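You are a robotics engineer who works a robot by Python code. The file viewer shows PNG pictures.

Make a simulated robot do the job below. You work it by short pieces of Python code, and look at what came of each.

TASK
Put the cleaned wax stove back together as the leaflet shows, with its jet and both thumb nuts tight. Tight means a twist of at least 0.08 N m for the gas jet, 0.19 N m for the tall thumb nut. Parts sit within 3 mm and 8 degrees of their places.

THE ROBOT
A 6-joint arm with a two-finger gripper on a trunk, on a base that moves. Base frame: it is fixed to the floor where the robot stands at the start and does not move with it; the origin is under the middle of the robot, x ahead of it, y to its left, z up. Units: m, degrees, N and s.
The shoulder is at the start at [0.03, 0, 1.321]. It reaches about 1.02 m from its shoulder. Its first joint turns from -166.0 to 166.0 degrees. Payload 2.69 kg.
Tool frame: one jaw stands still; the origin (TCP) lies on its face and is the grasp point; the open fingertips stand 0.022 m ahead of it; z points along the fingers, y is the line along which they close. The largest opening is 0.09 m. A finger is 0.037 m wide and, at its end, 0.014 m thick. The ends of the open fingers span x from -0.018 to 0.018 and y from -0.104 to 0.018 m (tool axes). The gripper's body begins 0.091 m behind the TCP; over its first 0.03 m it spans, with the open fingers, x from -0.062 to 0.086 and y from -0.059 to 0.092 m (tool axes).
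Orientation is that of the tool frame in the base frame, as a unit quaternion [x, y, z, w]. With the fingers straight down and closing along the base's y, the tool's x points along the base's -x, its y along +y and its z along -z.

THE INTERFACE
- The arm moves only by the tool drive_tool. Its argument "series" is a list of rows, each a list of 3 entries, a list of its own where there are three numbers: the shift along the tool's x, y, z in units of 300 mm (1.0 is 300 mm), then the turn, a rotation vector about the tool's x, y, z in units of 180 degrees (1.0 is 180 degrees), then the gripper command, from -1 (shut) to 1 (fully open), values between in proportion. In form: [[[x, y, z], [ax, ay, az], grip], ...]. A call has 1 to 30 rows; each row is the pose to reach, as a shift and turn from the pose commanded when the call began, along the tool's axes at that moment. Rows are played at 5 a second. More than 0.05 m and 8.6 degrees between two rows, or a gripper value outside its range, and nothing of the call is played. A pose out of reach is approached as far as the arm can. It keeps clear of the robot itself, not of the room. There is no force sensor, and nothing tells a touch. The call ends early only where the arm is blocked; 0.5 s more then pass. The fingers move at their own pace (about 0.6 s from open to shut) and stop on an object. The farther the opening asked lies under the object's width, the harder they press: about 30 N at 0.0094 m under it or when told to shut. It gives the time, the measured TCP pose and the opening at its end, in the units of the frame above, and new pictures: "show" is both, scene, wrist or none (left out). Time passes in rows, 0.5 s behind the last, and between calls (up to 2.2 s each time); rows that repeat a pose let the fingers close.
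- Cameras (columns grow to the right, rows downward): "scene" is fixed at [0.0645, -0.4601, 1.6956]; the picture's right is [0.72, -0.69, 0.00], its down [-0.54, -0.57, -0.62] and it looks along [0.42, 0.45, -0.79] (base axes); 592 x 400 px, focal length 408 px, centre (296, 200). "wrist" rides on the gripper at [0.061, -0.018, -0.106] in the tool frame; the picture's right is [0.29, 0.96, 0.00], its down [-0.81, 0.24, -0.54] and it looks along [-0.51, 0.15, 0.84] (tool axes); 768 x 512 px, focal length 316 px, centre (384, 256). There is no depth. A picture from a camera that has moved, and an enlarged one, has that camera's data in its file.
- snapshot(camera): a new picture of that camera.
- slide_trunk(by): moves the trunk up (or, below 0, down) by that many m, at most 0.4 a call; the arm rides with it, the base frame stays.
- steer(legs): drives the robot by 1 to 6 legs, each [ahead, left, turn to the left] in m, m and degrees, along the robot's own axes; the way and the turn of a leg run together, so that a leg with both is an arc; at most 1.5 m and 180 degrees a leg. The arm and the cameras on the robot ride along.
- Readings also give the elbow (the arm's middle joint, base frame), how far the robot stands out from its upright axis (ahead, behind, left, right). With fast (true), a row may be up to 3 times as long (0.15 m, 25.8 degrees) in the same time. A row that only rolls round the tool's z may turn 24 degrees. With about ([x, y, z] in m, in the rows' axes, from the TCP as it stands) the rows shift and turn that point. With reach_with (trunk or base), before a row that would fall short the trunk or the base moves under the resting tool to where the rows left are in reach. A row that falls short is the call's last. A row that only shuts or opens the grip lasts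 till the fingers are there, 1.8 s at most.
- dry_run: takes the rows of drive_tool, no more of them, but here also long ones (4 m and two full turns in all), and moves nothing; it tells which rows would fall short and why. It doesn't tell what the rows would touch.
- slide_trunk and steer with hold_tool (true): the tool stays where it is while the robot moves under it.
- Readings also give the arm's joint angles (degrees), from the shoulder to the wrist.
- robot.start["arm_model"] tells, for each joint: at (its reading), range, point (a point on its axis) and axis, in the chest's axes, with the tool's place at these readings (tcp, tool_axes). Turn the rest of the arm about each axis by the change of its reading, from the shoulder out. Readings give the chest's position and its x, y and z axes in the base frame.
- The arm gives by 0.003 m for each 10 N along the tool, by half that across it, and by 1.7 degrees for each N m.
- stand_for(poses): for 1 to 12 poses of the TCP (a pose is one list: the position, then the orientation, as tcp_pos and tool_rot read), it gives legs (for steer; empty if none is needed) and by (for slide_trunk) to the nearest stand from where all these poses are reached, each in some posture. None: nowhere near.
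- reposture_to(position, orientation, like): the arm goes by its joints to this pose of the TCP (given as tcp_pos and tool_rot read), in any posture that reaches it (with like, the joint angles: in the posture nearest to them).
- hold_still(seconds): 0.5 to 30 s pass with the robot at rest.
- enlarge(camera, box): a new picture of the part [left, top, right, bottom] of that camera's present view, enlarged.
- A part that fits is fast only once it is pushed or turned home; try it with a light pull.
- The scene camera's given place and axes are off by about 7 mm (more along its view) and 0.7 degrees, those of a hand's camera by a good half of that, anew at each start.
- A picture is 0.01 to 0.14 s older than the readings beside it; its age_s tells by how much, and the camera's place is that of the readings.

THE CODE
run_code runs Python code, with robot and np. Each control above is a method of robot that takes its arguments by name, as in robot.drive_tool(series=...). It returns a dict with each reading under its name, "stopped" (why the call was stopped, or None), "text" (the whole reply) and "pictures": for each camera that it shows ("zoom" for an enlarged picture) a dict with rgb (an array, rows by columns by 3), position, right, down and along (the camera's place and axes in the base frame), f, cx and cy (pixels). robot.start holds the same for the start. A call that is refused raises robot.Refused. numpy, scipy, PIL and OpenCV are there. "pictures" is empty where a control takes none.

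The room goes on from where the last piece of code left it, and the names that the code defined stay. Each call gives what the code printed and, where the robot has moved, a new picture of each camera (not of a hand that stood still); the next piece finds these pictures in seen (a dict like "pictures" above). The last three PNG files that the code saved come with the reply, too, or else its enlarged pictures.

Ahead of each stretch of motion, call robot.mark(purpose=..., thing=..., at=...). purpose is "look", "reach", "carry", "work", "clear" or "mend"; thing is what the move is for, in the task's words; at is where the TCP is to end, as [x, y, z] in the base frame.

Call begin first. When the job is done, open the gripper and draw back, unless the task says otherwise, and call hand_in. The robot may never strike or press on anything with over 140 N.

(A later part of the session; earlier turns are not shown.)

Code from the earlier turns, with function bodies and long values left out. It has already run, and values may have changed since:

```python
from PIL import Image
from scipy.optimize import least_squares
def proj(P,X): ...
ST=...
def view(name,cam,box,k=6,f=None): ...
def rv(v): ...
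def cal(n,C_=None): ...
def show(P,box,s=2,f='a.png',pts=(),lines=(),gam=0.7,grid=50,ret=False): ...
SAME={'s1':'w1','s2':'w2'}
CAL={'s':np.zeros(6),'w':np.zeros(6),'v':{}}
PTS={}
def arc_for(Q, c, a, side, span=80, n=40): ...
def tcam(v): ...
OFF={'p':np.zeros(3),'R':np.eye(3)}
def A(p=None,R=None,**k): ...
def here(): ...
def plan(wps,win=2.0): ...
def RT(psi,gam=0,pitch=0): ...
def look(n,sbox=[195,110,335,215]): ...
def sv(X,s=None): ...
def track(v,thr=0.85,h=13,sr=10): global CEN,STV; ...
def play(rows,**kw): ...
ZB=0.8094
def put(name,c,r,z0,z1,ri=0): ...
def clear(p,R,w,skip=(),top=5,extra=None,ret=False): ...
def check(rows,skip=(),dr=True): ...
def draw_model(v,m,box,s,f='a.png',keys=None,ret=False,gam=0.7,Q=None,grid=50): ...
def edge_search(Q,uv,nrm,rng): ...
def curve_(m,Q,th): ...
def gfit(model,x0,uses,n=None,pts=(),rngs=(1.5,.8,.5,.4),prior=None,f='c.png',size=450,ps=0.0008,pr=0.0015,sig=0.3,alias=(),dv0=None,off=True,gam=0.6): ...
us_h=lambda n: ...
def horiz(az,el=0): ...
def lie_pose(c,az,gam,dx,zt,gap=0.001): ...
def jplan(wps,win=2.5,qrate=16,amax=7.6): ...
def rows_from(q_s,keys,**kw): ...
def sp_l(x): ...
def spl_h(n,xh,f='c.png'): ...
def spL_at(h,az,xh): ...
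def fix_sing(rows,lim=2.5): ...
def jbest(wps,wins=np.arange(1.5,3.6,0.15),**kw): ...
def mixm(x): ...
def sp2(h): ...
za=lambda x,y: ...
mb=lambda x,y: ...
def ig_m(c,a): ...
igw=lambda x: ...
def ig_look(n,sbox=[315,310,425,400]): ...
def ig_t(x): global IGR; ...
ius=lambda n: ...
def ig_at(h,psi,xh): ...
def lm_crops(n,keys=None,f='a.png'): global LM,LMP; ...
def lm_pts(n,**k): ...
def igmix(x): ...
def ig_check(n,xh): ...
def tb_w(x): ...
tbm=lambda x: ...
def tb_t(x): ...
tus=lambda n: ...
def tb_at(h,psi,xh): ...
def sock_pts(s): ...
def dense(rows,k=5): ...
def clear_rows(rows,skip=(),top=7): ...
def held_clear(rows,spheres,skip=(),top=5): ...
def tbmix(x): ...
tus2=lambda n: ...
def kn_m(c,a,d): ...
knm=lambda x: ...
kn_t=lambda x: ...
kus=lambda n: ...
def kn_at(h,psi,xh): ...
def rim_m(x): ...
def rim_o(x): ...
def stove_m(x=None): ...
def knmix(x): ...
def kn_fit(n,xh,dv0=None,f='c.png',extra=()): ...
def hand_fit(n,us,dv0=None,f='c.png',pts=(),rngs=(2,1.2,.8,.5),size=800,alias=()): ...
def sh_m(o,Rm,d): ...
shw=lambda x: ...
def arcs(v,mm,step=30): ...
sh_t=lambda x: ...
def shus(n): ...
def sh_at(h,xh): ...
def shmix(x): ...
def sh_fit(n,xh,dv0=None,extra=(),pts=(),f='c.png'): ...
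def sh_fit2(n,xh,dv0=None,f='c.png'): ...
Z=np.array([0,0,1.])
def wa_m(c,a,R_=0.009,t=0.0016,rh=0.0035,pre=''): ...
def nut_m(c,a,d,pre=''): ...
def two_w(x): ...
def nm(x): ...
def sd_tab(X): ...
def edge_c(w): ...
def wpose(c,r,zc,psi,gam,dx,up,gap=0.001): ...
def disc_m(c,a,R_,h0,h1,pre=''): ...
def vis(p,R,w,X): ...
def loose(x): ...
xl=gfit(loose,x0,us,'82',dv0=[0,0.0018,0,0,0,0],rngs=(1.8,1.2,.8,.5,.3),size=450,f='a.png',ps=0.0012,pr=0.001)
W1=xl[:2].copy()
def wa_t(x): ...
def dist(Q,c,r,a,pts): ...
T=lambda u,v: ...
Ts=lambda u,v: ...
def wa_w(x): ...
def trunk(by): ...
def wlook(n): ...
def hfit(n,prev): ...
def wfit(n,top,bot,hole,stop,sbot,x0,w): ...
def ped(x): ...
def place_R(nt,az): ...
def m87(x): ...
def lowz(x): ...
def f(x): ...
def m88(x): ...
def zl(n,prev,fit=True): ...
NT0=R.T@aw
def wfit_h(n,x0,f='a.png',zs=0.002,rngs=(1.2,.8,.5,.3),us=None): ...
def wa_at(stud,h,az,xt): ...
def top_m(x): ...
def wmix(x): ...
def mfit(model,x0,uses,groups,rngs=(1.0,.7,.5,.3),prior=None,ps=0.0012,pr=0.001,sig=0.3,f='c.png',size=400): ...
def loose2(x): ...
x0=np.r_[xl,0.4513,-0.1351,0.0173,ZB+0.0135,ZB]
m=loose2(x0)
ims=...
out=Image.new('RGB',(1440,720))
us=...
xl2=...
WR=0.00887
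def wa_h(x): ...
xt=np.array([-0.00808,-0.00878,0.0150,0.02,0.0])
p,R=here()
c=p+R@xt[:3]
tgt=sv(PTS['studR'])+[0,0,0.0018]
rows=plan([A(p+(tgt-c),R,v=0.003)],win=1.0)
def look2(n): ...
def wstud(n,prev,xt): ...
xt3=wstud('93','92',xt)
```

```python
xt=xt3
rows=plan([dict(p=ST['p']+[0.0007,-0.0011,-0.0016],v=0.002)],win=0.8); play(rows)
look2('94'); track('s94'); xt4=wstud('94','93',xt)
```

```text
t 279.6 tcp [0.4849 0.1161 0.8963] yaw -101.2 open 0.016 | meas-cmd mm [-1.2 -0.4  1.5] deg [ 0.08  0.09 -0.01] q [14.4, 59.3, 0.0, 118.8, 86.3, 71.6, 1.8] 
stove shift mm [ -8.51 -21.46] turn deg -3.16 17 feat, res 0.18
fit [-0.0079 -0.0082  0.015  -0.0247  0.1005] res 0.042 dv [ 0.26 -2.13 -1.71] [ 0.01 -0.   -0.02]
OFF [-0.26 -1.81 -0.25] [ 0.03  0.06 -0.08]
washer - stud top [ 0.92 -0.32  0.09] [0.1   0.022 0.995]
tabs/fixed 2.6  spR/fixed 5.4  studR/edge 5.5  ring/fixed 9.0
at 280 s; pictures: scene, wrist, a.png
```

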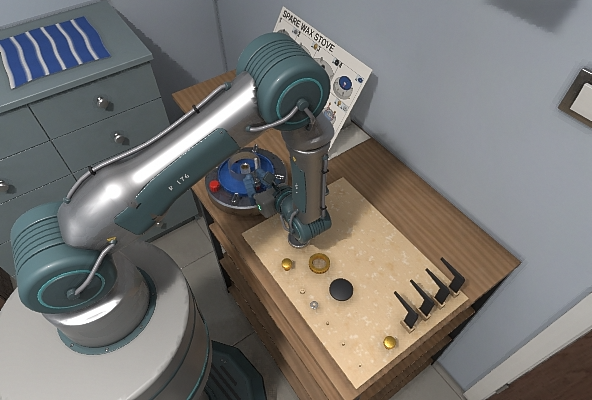

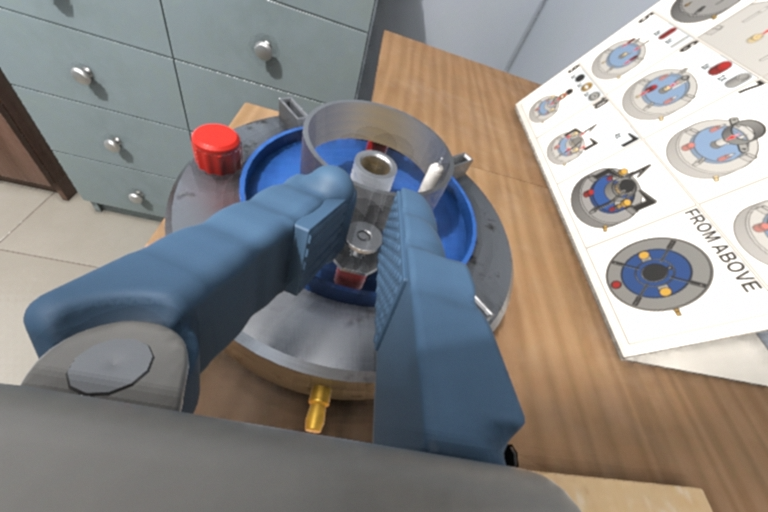

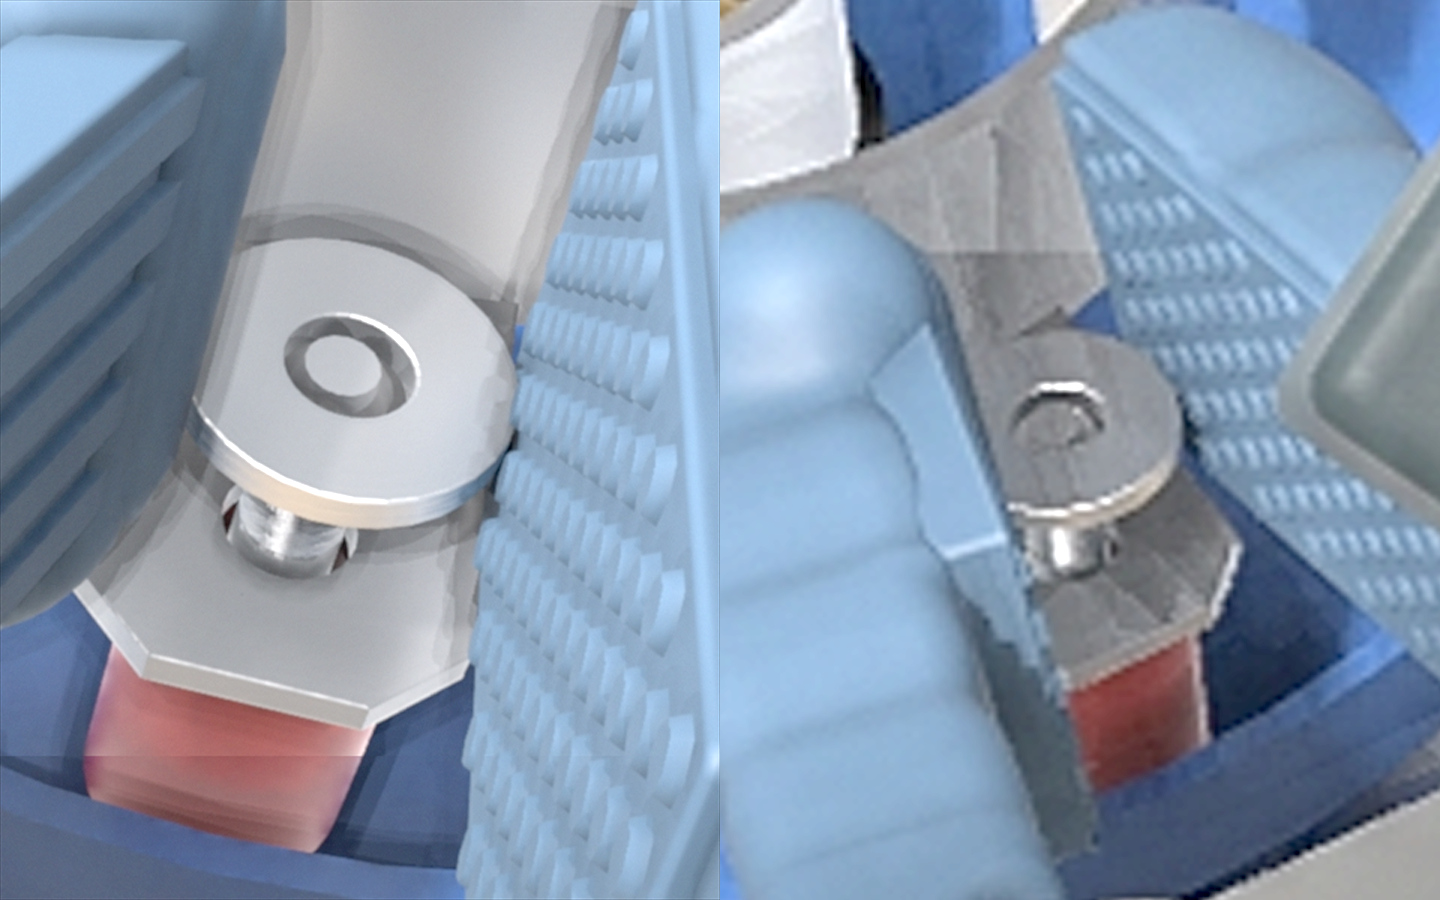

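```python
rows=plan([dict(p=ST['p']+[-0.0001,0.0001,-0.0019],v=0.002)],win=0.8); play(rows)
look2('95')
ims=[show('z95',[0,0,480,600],1.5,ret=True,grid=0),show('s95',[310,350,430,500],6,ret=True,grid=0)]
out=Image.new('RGB',(1440,900)); out.paste(ims[0],(0,0)); out.paste(ims[1],(720,0)); out.save('a.png')
```

```text
t 280.5 tcp [0.4858 0.116  0.8943] yaw -101.2 open 0.016 | meas-cmd mm [-0.2 -0.6  1.4] deg [ 0.08  0.09 -0.01] q [14.5, 59.6, 0.0, 118.5, 86.2, 71.6, 1.7]
at 280 s; pictures: scene, wrist, a.png
```

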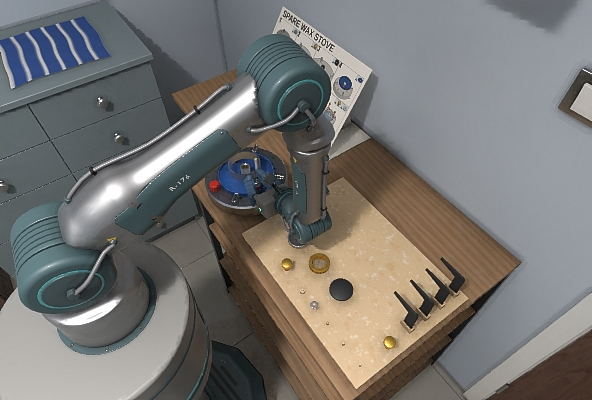

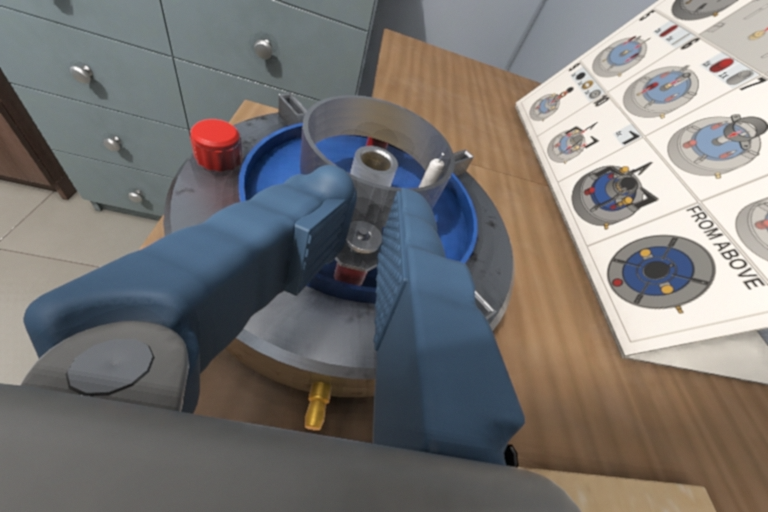

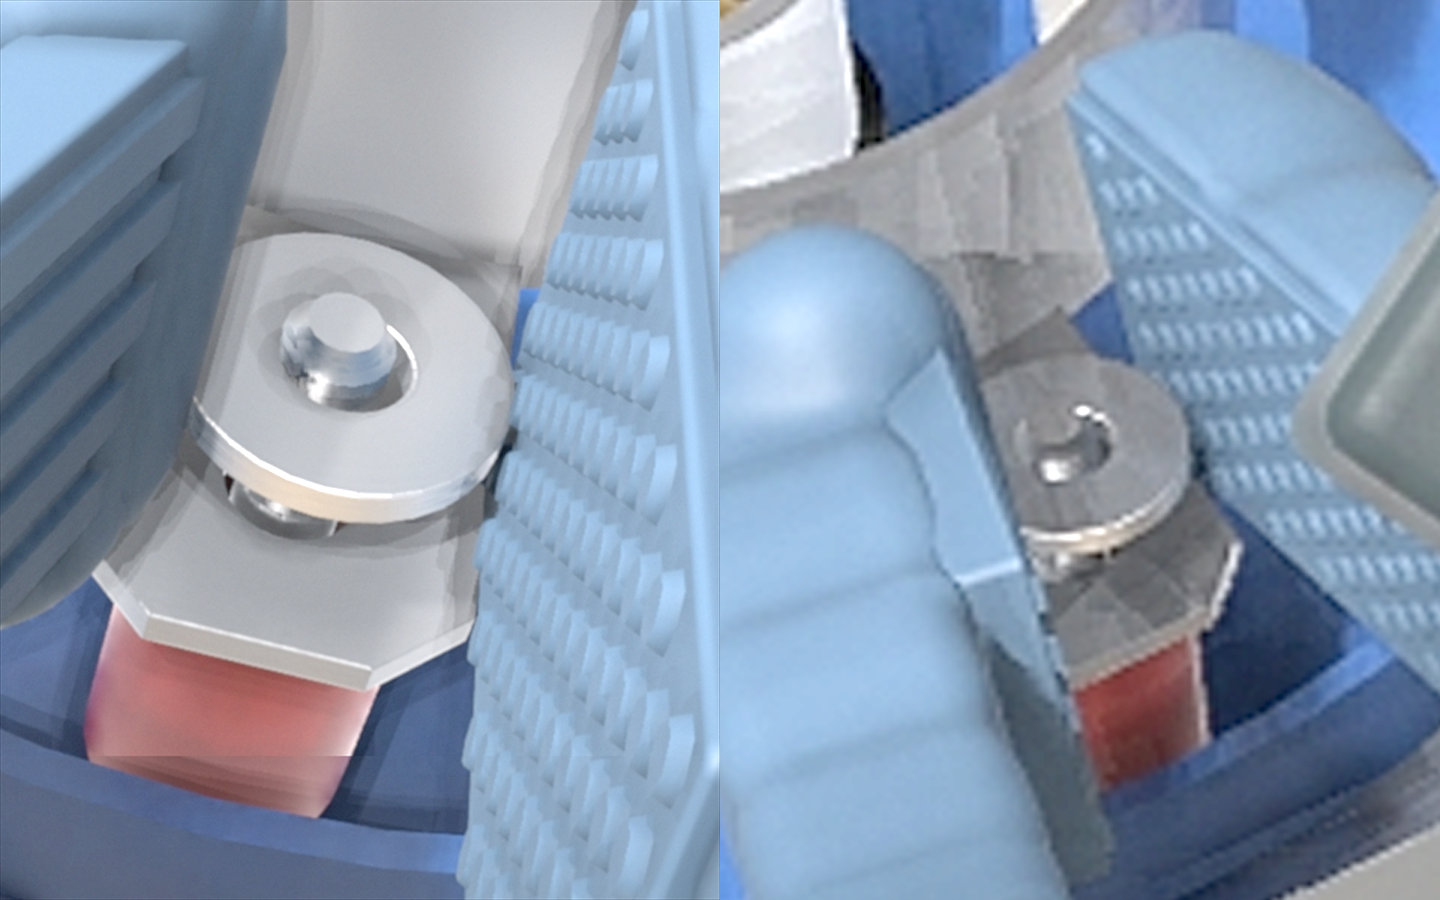

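```python
robot.mark(purpose='clear',thing='washer',at=list(map(float,here()[0])))
play([(ST['p'],ST['R'],0.0215),(ST['p']+ST['R'][:,1]*0.001+[0,0,0.0005],ST['R'],0.0215)])
look2('96'); track('s96')
ims=[show('z96',[0,0,480,600],1.5,ret=True,grid=0),show('s96',[310,350,430,500],6,ret=True,grid=0)]
out=Image.new('RGB',(1440,900)); out.paste(ims[0],(0,0)); out.paste(ims[1],(720,0)); out.save('a.png')
```

```text
t 281.4 tcp [0.4857 0.1163 0.8943] yaw -101.4 open 0.0216 | meas-cmd mm [-1.3 -0.1  0.9] deg [ 0.02  0.13 -0.19] q [14.4, 59.6, 0.0, 118.4, 86.3, 71.6, 1.9] 
stove shift mm [ -8.54 -21.43] turn deg -3.16 18 feat, res 0.17
at 281 s; pictures: scene, wrist, a.png
```

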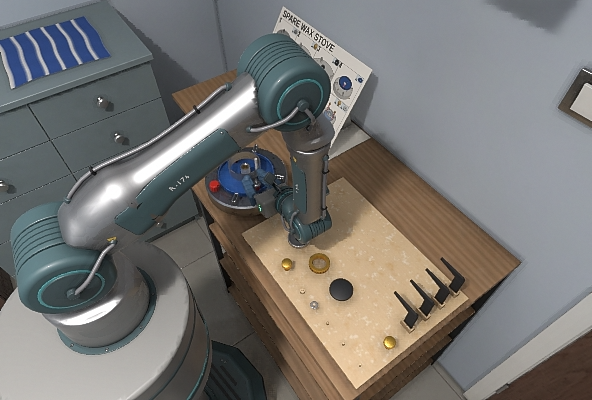

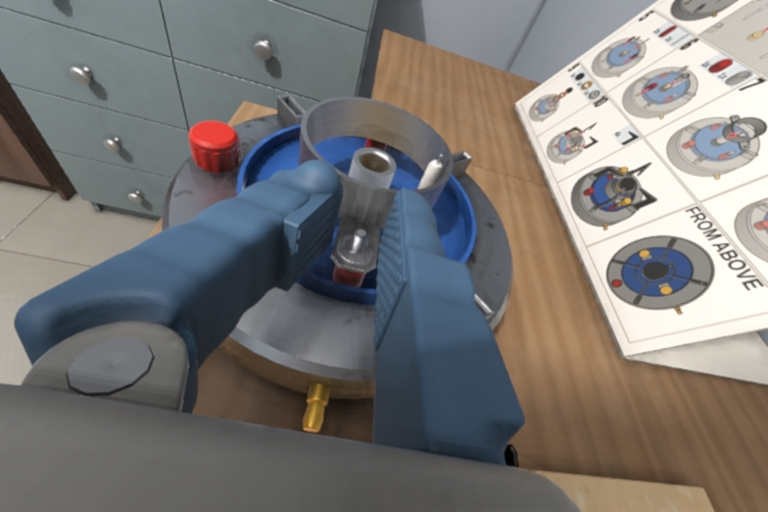

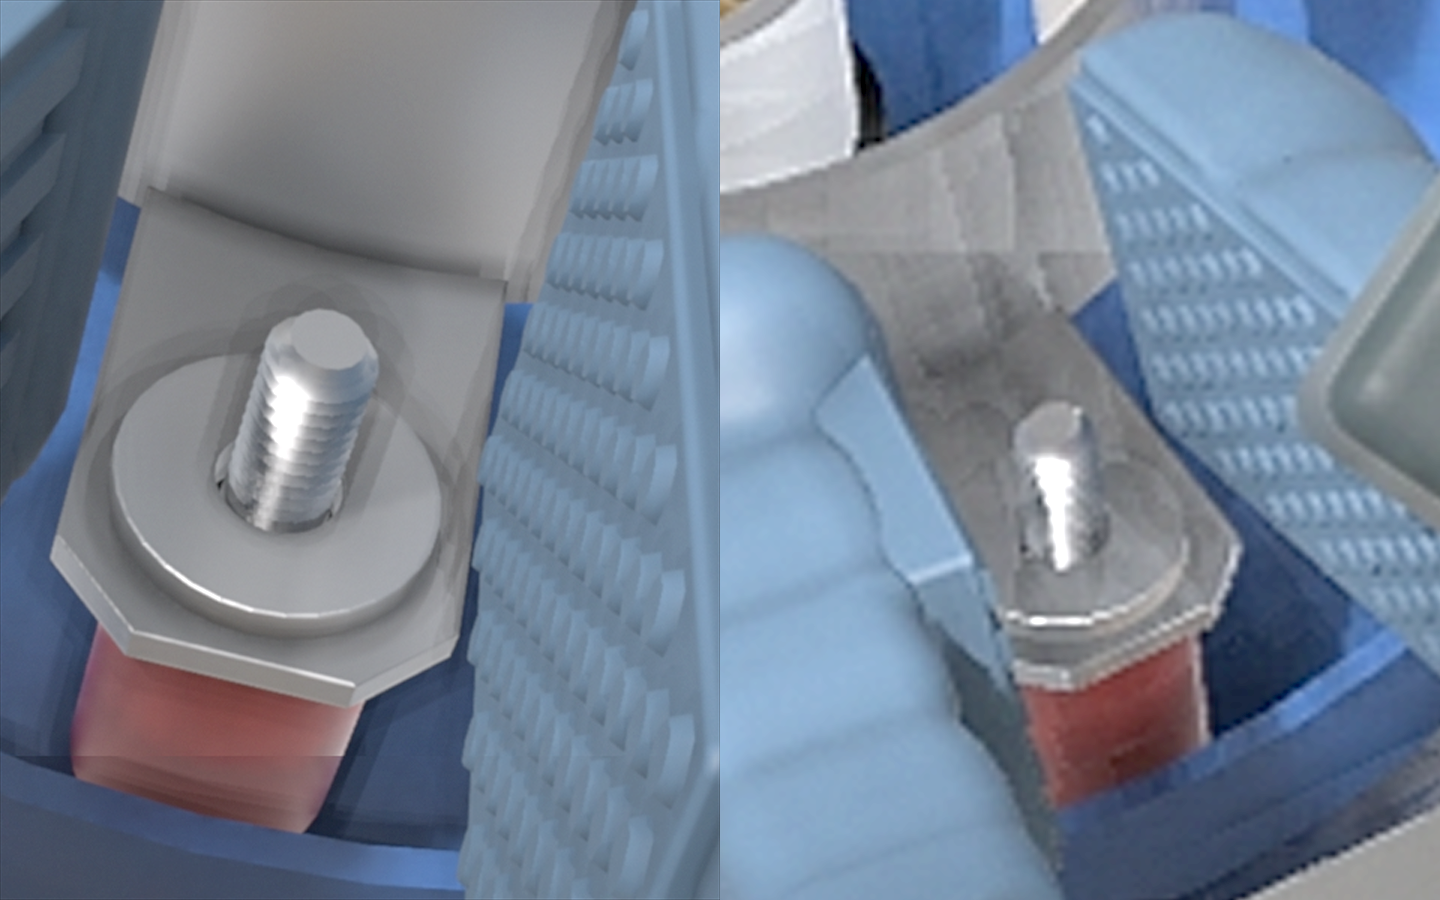

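```python
xl=xl2[:16].copy(); W2=xl[2:4].copy(); ZW=xl[4]; ZBW=xl2[20]
put('w2',W2,WR,ZW-0.0008,ZW+0.0008); put('ped2',W2,0.006,ZB,ZW-0.0008); put('cap',xl[11:13],0.0276,ZB,ZB+0.0135); put('crown',xl2[16:18],0.0265,ZB,0.8235); put('bowl',xl[6:8],0.029,ZB,0.8276)
put('ped1',W1,0.006,ZB,ZW-0.0008)
OFF['p']=np.array([0.0009,-0.0008,0.0013]); OFF['R']=rv(np.radians([0.2,-0.2,0.1]))
pg,Rg=wpose(W2,WR,ZW,46,8,0.0045,0.0,gap=0.0015); ph=pg+[0,0,0.017]
clear(pg,Rg,0.0215,top=7); print(vis(pg,Rg,0.0165,np.r_[W2,ZW]))
p0,R0_=ST['p'],ST['R']
wps=[dict(p=p0+[-0.002,-0.010,0.026],R=R0_,v=0.016,q=ST['last']['joint angles']),
     dict(p=np.array([0.42,-0.05,0.945]),wq=[45,42,-42]),
     A(ph+[0,0,0.03],Rg,q=[30,38,0,128,5,22,-83]),A(ph,Rg,v=0.018,q=[30,41,0,126,5,20,-83])]
rows=jplan(wps,win=2.2); check(rows)
```

```text
board/tip 0.8  w2/fixed 1.1  cap/back 2.9  ped2/fixed 4.3  ped1/fixed 8.7  pg1/fixed 11.6  table/tip 12.5
['fixed 5']
27 rows, max turn 7.6 q min [ 14.  33.   0. 119.   4.  19. -81.] max [ 31.  59.   0. 127.  86.  72.   3.] end [ 31.  42.   0. 127.   4.  19. -81.]
27 rows; q min [ 14.  33.   0. 119.   4.  19. -81.] max [ 31.  59.   0. 127.  86.  72.   3.] end [ 31.  42.   0. 127.   4.  19. -81.] max step [1. 2. 0. 1. 4. 3. 4.] err 0.0
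path: tabs/fixed 3.1 @0.2  spR/fixed 6.8 @0.2  studR/fixed 7.5 @0.2  ring/fixed 8.3 @0.2  w2/fixed 8.7 @27.0  cap/bump 10.9 @27.0  ped2/fixed 11.4 @27.0
every row is in reach
at 281 s; pictures: scene, wrist
```

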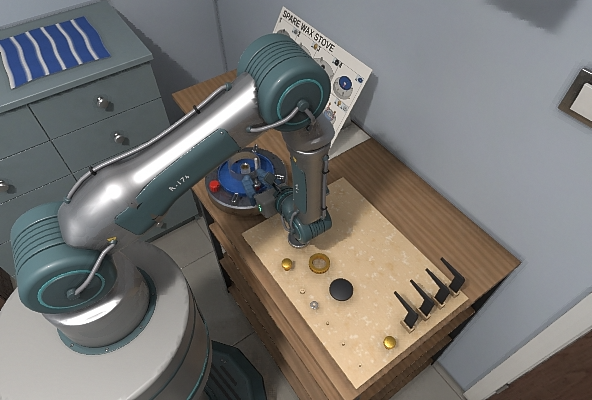

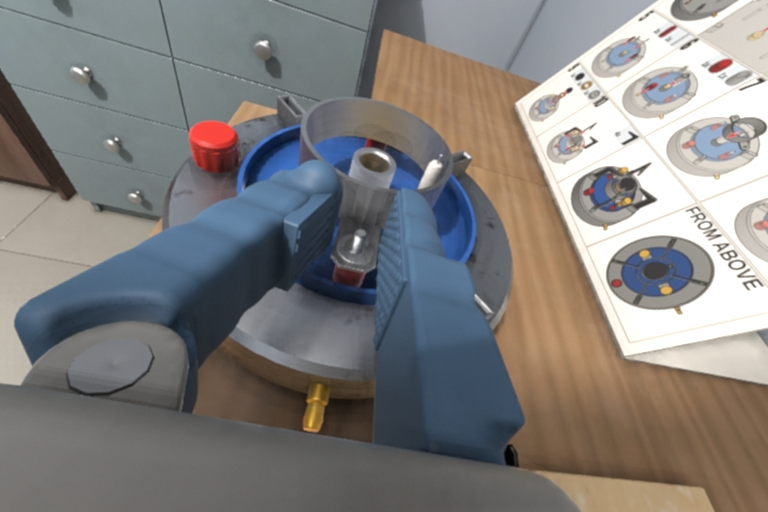

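```python
best=None
for s_ in range(26,48,3):
    pg,Rg=wpose(W2,WR,ZW,s_,8,0.0045,0.0,gap=0.0015); o=clear(pg,Rg,0.0215,skip=('board','w2','ped2','table'),ret=True); print(s_,o[:3],vis(pg,Rg,0.0165,np.r_[W2,ZW]))
    if best is None or o[0][0]>best[0]: best=(o[0][0],s_)
psi=best[1]
pg,Rg=wpose(W2,WR,ZW,psi,8,0.0045,0.0,gap=0.0015); ph=pg+[0,0,0.017]
wps=[dict(p=p0+[-0.002,-0.010,0.026],R=R0_,v=0.016,q=ST['last']['joint angles']),
     dict(p=np.array([0.42,-0.05,0.945]),wq=[47,42,-40]),
     A(ph+[0,0,0.03],Rg,q=[30,38,0,128,5,22,-80]),A(ph,Rg,v=0.018,q=[30,41,0,126,5,20,-80])]
rows=jplan(wps,win=2.2); check(rows)
play(rows[:3])
robot.mark(purpose='reach',thing='washer',at=list(map(float,pg)))
play(rows[3:])
look('97',[275,265,355,345]); view('z97','wrist',[325,175,405,255],6); SAME['z97']='w97'
CAL['v']['w97']=CAL['v']['z97']=np.array([0.0006,0.001,0.0005,0,0,0])
draw_model('w97',loose2(xl2),[100,100,1500,1300],1.0,f='a.png')
```

```text
26 [(np.float64(7.8), 'ped1', 'fixed'), (np.float64(10.0), 'pg1', 'fixed'), (np.float64(10.6), 'cap', 'tip')] ['cam -10']
29 [(np.float64(7.4), 'ped1', 'fixed'), (np.float64(9.5), 'pg1', 'fixed'), (np.float64(9.9), 'cap', 'back')] ['cam -8']
32 [(np.float64(7.1), 'ped1', 'fixed'), (np.float64(8.3), 'cap', 'back'), (np.float64(9.3), 'pg1', 'fixed')] ['cam -6']
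35 [(np.float64(6.9), 'cap', 'back'), (np.float64(7.0), 'ped1', 'fixed'), (np.float64(9.4), 'pg1', 'fixed')] ['cam -3']
38 [(np.float64(5.6), 'cap', 'back'), (np.float64(7.2), 'ped1', 'fixed'), (np.float64(9.7), 'pg1', 'fixed')] ['cam -0']
41 [(np.float64(4.4), 'cap', 'back'), (np.float64(7.6), 'ped1', 'fixed'), (np.float64(10.2), 'pg1', 'fixed')] ['cam 2']
44 [(np.float64(3.5), 'cap', 'back'), (np.float64(8.2), 'ped1', 'fixed'), (np.float64(11.0), 'pg1', 'fixed')] ['fixed 5']
47 [(np.float64(2.7), 'cap', 'back'), (np.float64(8.9), 'ped1', 'fixed'), (np.float64(12.0), 'pg1', 'fixed')] ['fixed 5']
25 rows, max turn 7.4 q min [ 14.  33.   0. 119.  11.  19. -70.] max [ 33.  59.   0. 128.  86.  72.   3.] end [ 33.  42.   0. 127.  12.  19. -70.]
25 rows; q min [ 14.  33.   0. 119.  11.  19. -70.] max [ 33.  59.   0. 128.  86.  72.   3.] end [ 33.  42.   0. 127.  12.  19. -70.] max step [1. 2. 0. 1. 5. 3. 4.] err 0.0
path: tabs/fixed 3.1 @0.2  spR/fixed 6.8 @0.2  studR/fixed 7.5 @0.2  ring/fixed 8.3 @0.2  w2/fixed 8.7 @25.0  ped2/fixed 11.4 @25.0  cap/tip 14.8 @25.0
every row is in reach
t 282.6 tcp [0.4821 0.1026 0.9161] yaw -100.1 open 0.0219 | meas-cmd mm [-1.2 -0.5 -0.5] deg [-0.12  0.09  0.07] q [16.0, 55.6, 0.0, 120.2, 83.4, 70.7, 2.3] 
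t 287.2 tcp [ 0.364  -0.1945  0.849 ] yaw 26.0 open 0.0215 | meas-cmd mm [-0.4 -1.5 -0.2] deg [-0.08  0.    0.19] q [32.7, 42.2, 0.0, 126.8, 12.5, 18.1, -70.8]
at 287 s; pictures: scene, wrist, a.png
```

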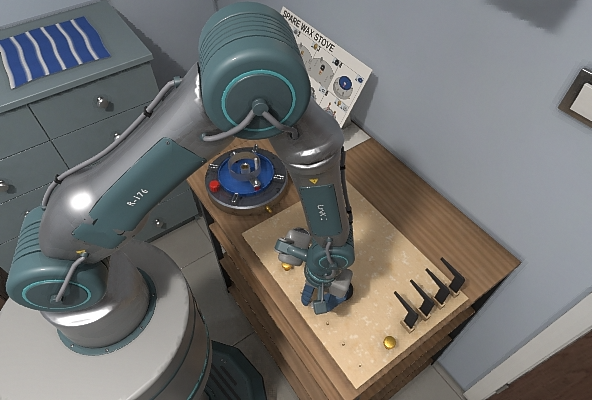

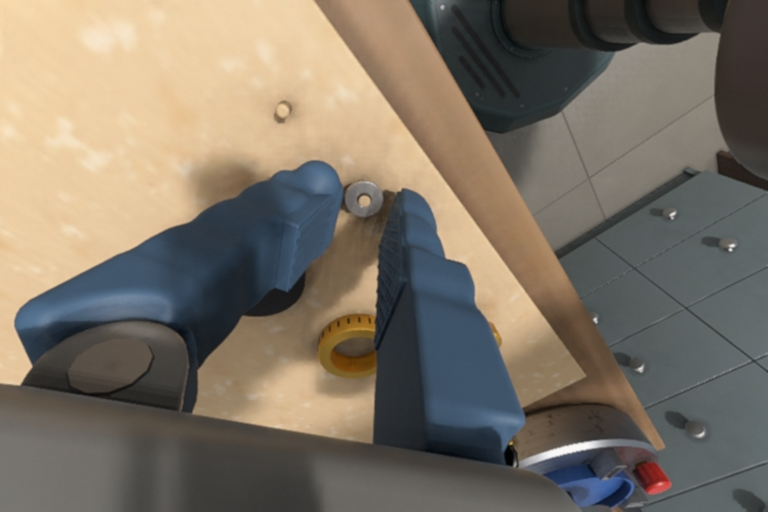

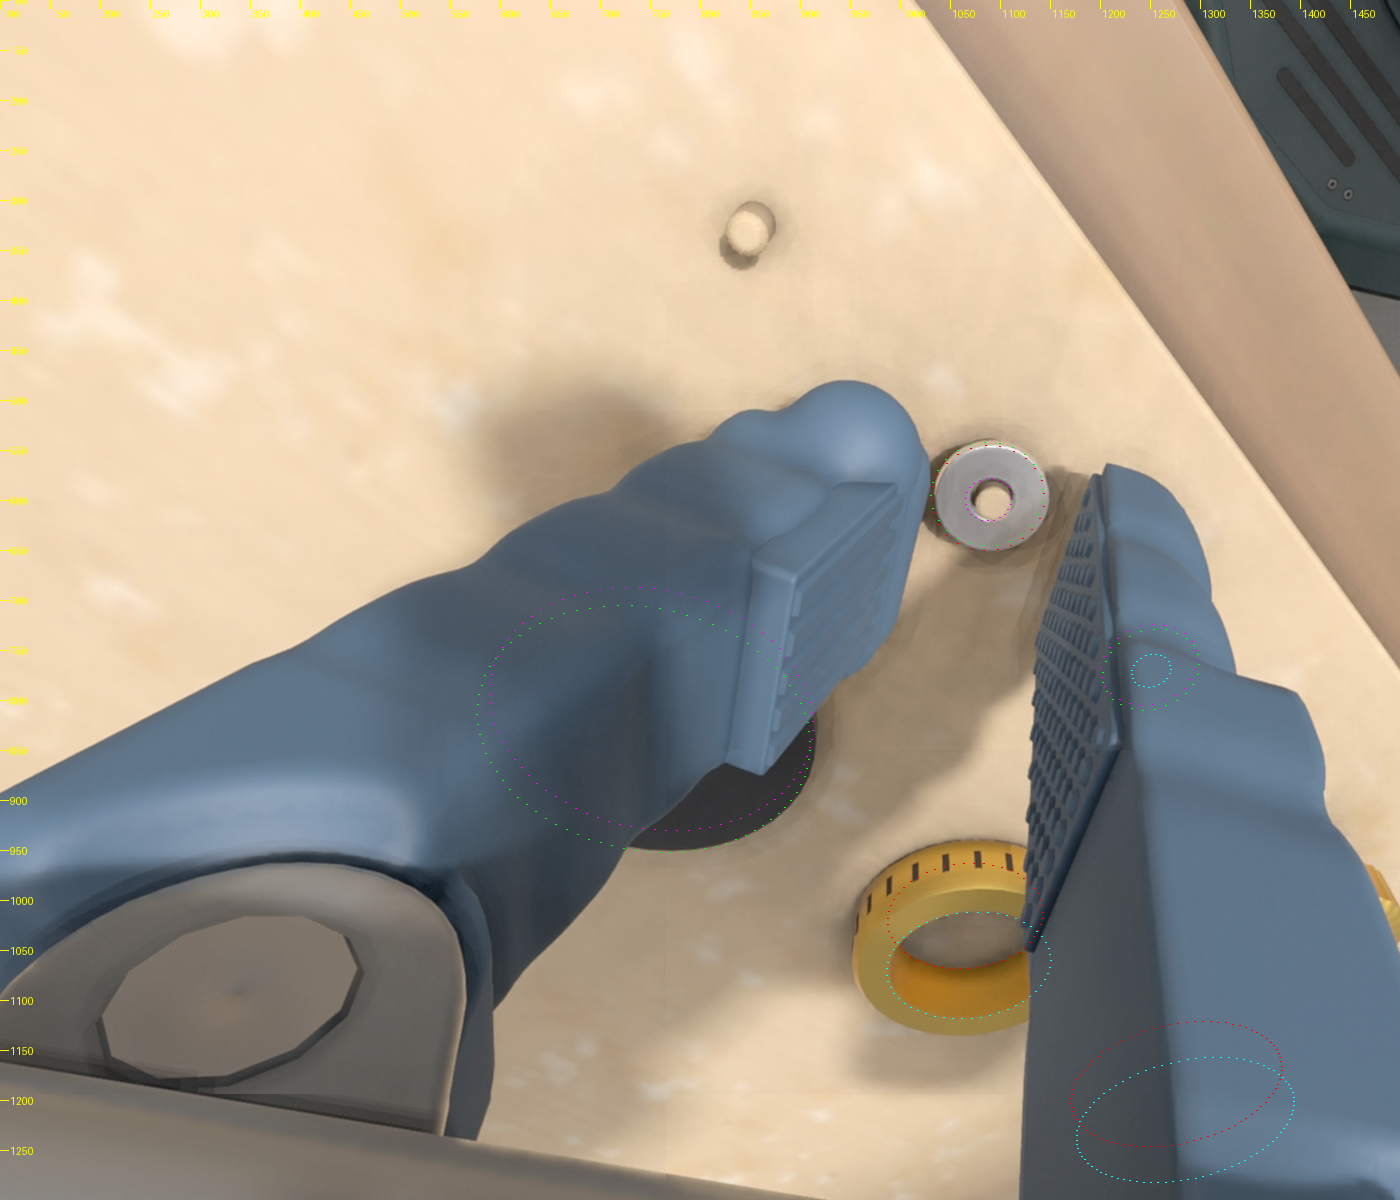

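```python
def hf2(n,prev,f='b.png'):
    w='w'+n; z='z'+n
    us=[(z,'btop',(80,280)),(z,'bbot',(-50,50)),(w,'capt',(160,240)),(w,'crin',(-120,30)),(w,'crin',(170,240)),(w,'crinb',(150,230))]
    gfit(lambda x:loose2(xl2),[0.],us,n,dv0=CAL['v']['w'+prev],alias=[z],rngs=(1.4,1.0,.6,.4,.3),f=f,size=700,ps=0.0012,pr=0.001,prior=lambda x:x)
    p,R=cal(w)['tool']; print('washer in tool',(R.T@(np.r_[W2,ZW]-p)*1000).round(2))
arcs('w97',loose2(xl2)['capt']); arcs('w97',loose2(xl2)['crin'])
hf2('97','97')
```

```text
-180 [712. 946.]; -150 [791. 951.]; -120 [859. 928.]; -90 [901. 883.]; -60 [907. 823.]; -30 [869. 761.]; 0 [794. 717.]; 30 [700. 707.]; 60 [619. 735.]; 90 [579. 792.]; 120 [588. 858.]; 150 [638. 913.]
-180 [1072. 1118.]; -150 [1111. 1108.]; -120 [1139. 1087.]; -90 [1150. 1060.]; -60 [1139. 1034.]; -30 [1109. 1017.]; 0 [1066. 1013.]; 30 [1023. 1024.]; 60 [ 994. 1048.]; 90 [ 986. 1076.]; 120 [1001. 1101.]; 150 [1032. 1116.]
fit [0.] res 0.034 dv [1.06 0.7  0.71] [-0.   -0.01  0.02]
OFF [ 0.71 -0.56  0.54] [-0.09  0.01  0.16]
washer in tool [  4.28 -12.74  28.69]
at 287 s; pictures: b.png
```

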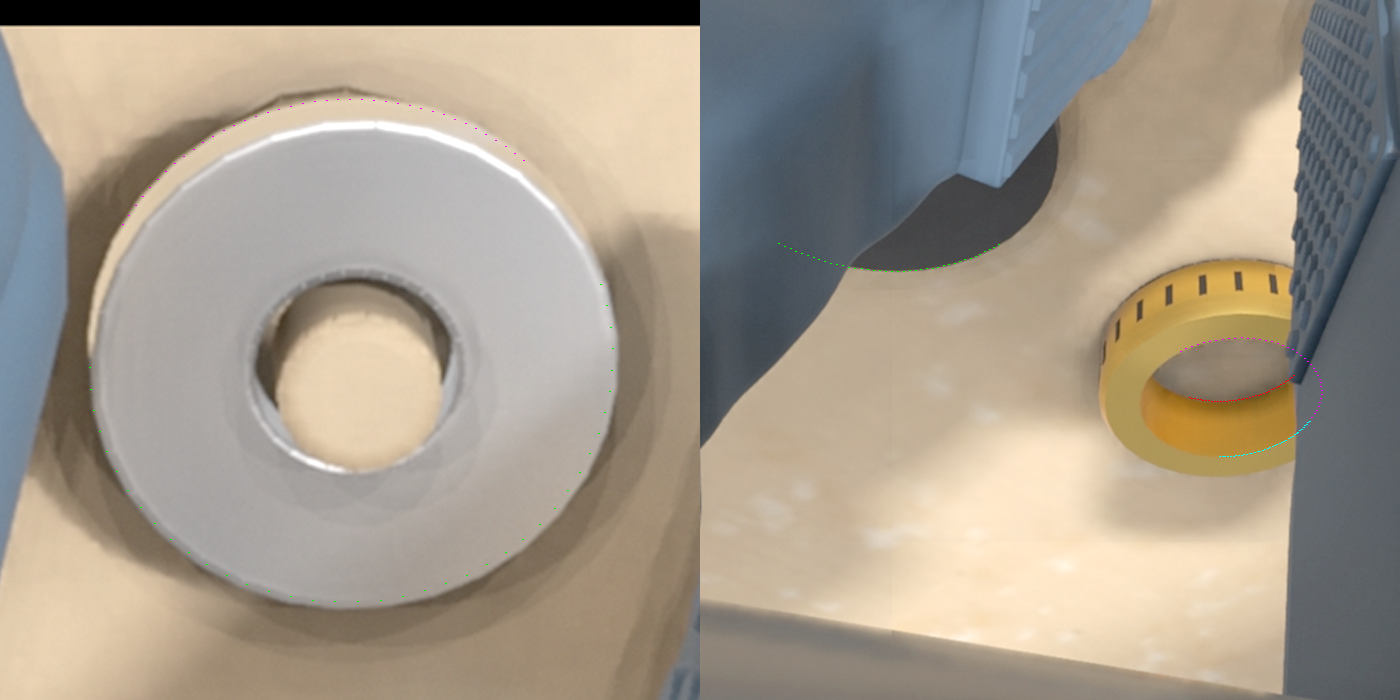

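```python
pg,Rg=wpose(W2,0.009,ZW,psi,8,0.0045,0.0,gap=0.0007)
print(pg-here()[0], 'planned in tool',(Rg.T@(np.r_[W2,ZW]-pg)*1000).round(2))
rows=plan([A(pg+RT(psi)[:,1]*0.0005+[0,0,0.005],Rg,v=0.010),A(pg,Rg,v=0.004)],win=1.0)
check(rows,dr=False); play(rows)
def look3(n): view('w'+n,'wrist',[0,0,768,512],3); view('z'+n,'wrist',[325,175,405,255],6); SAME['z'+n]='w'+n
look3('98'); hf2('98','97')
p,R=cal('w98')['tool']; E=p+R@edge_c(0.0166); print('edge centre above mid plane %.2f'%((E[2]-ZW)*1e3),'tip above board %.2f'%(((p+R@[0,0,0.024])[2]-ZBW)*1e3))
```

```text
[ 0.0005 -0.0009 -0.0161] planned in tool [ 4.5  -9.61 12.79]
4 rows; q min [ 33.  42.   0. 126.  13.  17. -73.] max [ 33.  44.   0. 127.  14.  18. -71.] end [ 33.  44.   0. 126.  14.  17. -73.] max step [0. 1. 0. 0. 1. 1. 1.] err 0.0
path: w2/fixed 0.5 @4.0  board/tip 0.9 @4.0  ped2/fixed 3.6 @3.8  ped1/fixed 8.5 @4.0  cap/tip 10.3 @3.0  pg1/fixed 10.5 @3.0  table/tip 12.6 @4.0
t 288.3 tcp [ 0.3646 -0.1945  0.8334] yaw 26.1 open 0.0215 | meas-cmd mm [-0.3 -0.6  0.4] deg [ 0.05 -0.05  0.21] q [33.0, 44.6, 0.0, 126.2, 15.4, 16.4, -74.0] 
fit [0.] res 0.029 dv [0.51 0.98 0.54] [-0.02 -0.02  0.02]
OFF [0.24 0.41 0.45] [ 0.05 -0.03  0.2 ]
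washer in tool [  4.54 -10.68  12.52]
edge centre above mid plane 0.11 tip above board 0.17
at 288 s; pictures: scene, wrist, b.png
```

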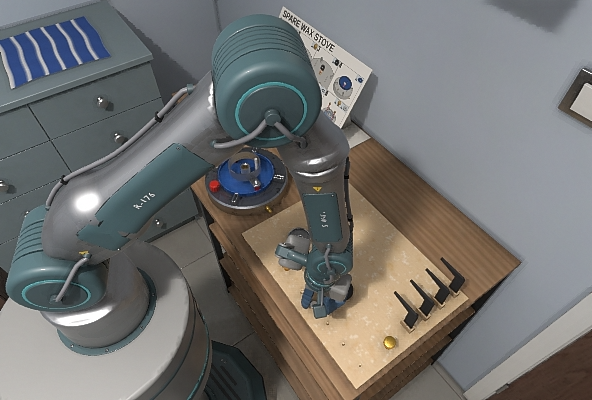

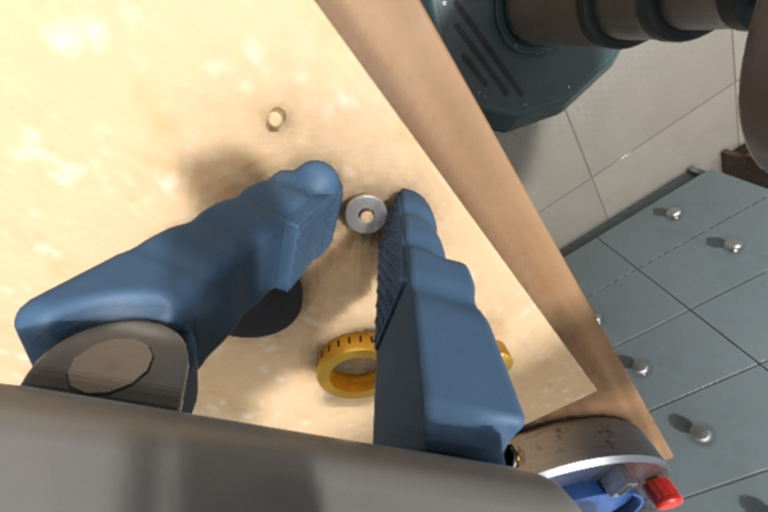

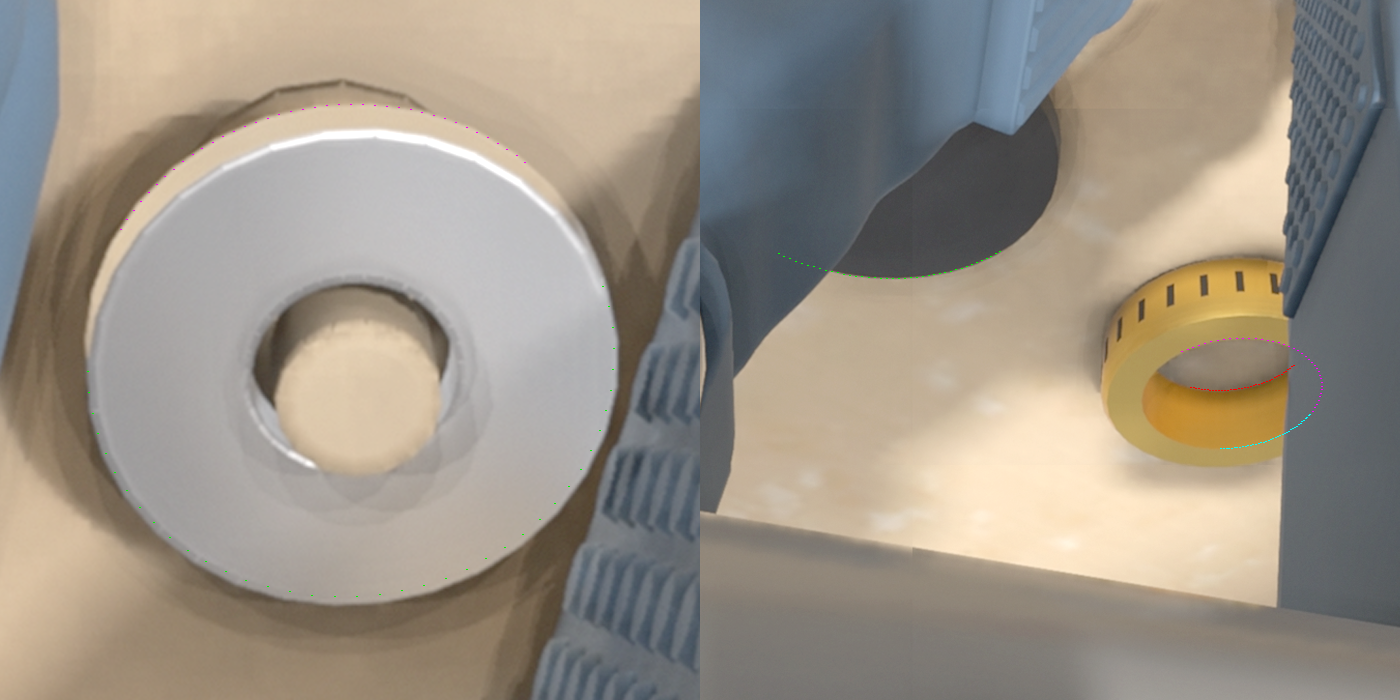

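```python
p1=ST['p']-RT(psi)[:,1]*0.0018
play([(ST['p']-RT(psi)[:,1]*0.001,ST['R'],0.0215),(p1,ST['R'],0.0215)])
look3('99')
NT0=Rg.T@Z
def wa_h(x): return wa_m(x[:3],rv([x[3],x[4],0])@NT0,WR,0.0016,0.0034)
def wflat(n,x0,f='a.png',us=None,zs=0.0005):
    v='t:z'+n; z0=x0[2]
    x=gfit(wa_h,x0,us or [(v,'top',(130,230)),(v,'bot',(-40,40)),(v,'in',(-70,70))],rngs=(1.0,.6,.4,.3),f=f,size=800,prior=lambda x:np.r_[(x[2]-z0)/zs,x[3:]/0.05])
    print('centre',(x[:3]*1000).round(2),'normal',wa_h(x)['top'][2].round(3)); return x
CAL['v']['w99']=CAL['v']['z99']=CAL['v']['w98']
Q=cal('z99'); A_=proj(tcam('z99'),np.array([0.0045,-0.009,0.0125])); print(A_)
xt=wflat('99',np.array([0.0045,-0.0092,0.0126,0,0]),us=[('t:z99','top',(80,280)),('t:z99','bot',(-50,50))])
show('z99',[0,0,480,480],1.75,f='b.png',grid=0)
```

```text
t 289.1 tcp [ 0.3647 -0.1974  0.8344] yaw 26.1 open 0.0215 | meas-cmd mm [-1.  -1.9  1.4] deg [ 0.16 -0.02  0.21] q [33.2, 44.6, 0.0, 125.9, 15.0, 16.8, -73.8] 
[269.0888 241.3762]
fit [ 0.0044 -0.0091  0.0125 -0.0149 -0.0263] res 0.011
centre [ 4.43 -9.14 12.47] normal [ 0.026  0.124 -0.992]
at 289 s; pictures: scene, wrist, a.png, b.png
```

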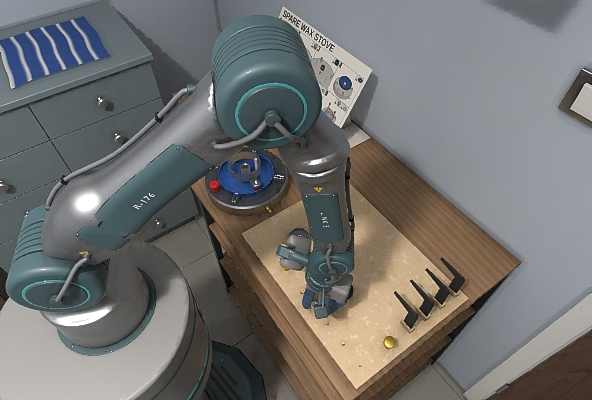

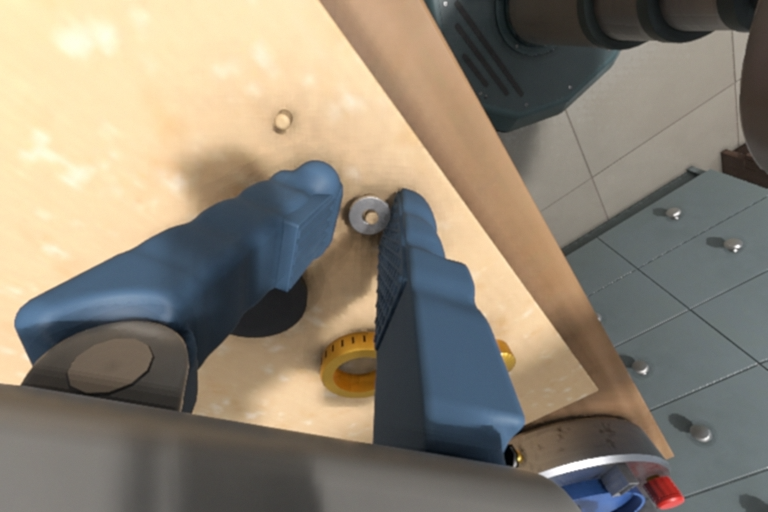

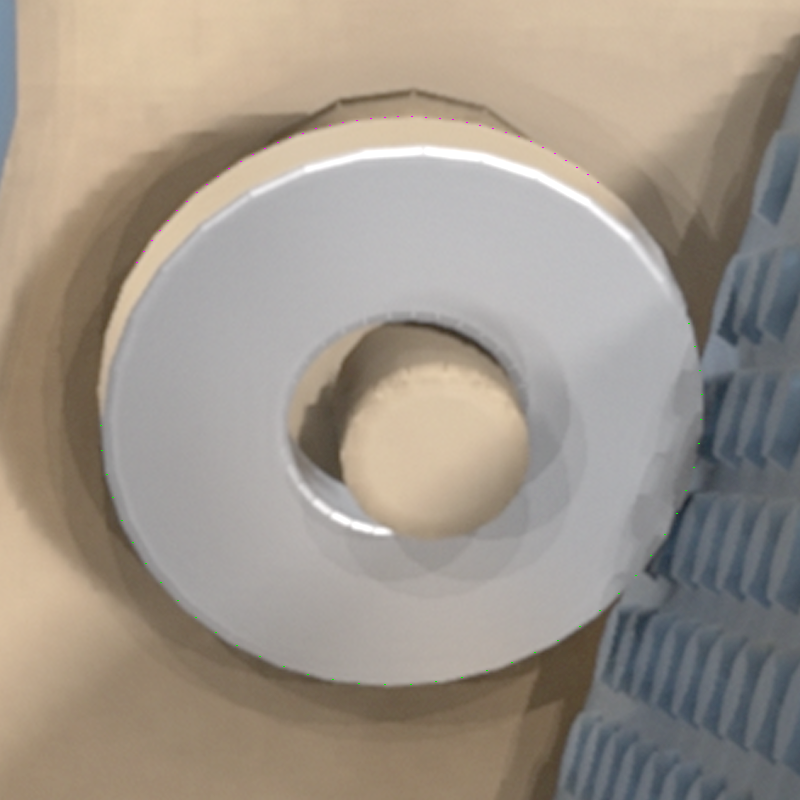

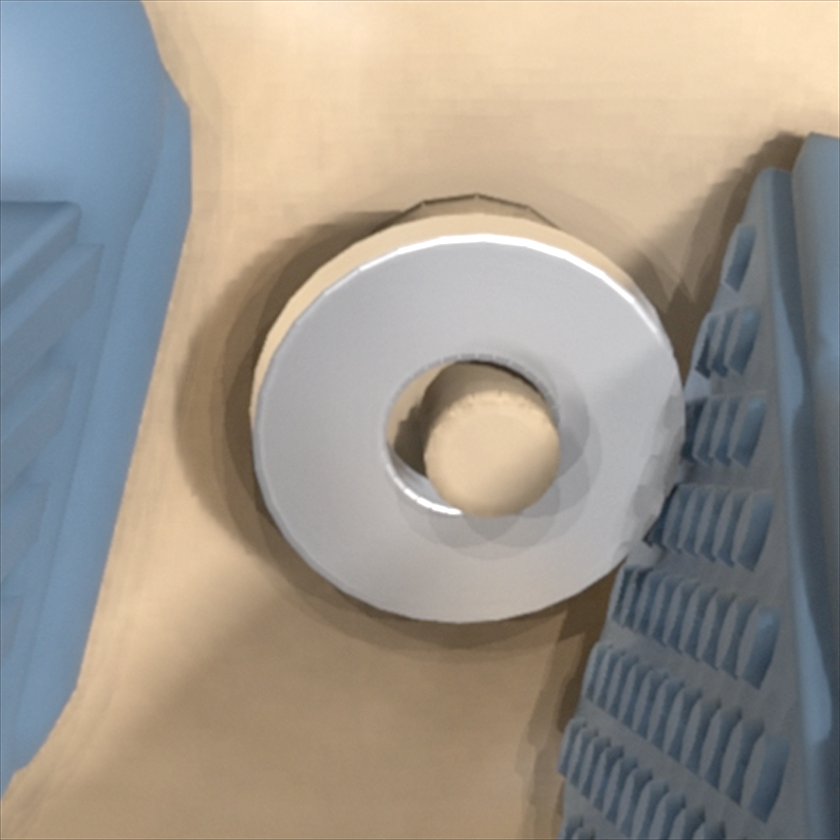

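```python
play([(ST['p'],ST['R'],0.0184),(ST['p'],ST['R'],0.0184),(ST['p'],ST['R'],0.0152),(ST['p'],ST['R'],0.0152)])
look3('100'); CAL['v']['w100']=CAL['v']['z100']=CAL['v']['w98']
xt=wflat('100',xt)
show('z100',[0,0,480,480],1.75,f='b.png',grid=0)
```

```text
t 290.1 tcp [ 0.3661 -0.1973  0.8357] yaw 26.1 open 0.0143 | meas-cmd mm [ 0.4 -1.8  2.7] deg [-0.06 -0.07  0.22] q [33.1, 44.3, 0.0, 125.9, 14.6, 16.9, -73.4] 
fit [ 0.0048 -0.0088  0.0127  0.0093  0.1255] res 0.039
centre [ 4.82 -8.8  12.72] normal [-0.124  0.148 -0.981]
at 290 s; pictures: scene, wrist, a.png, b.png
```

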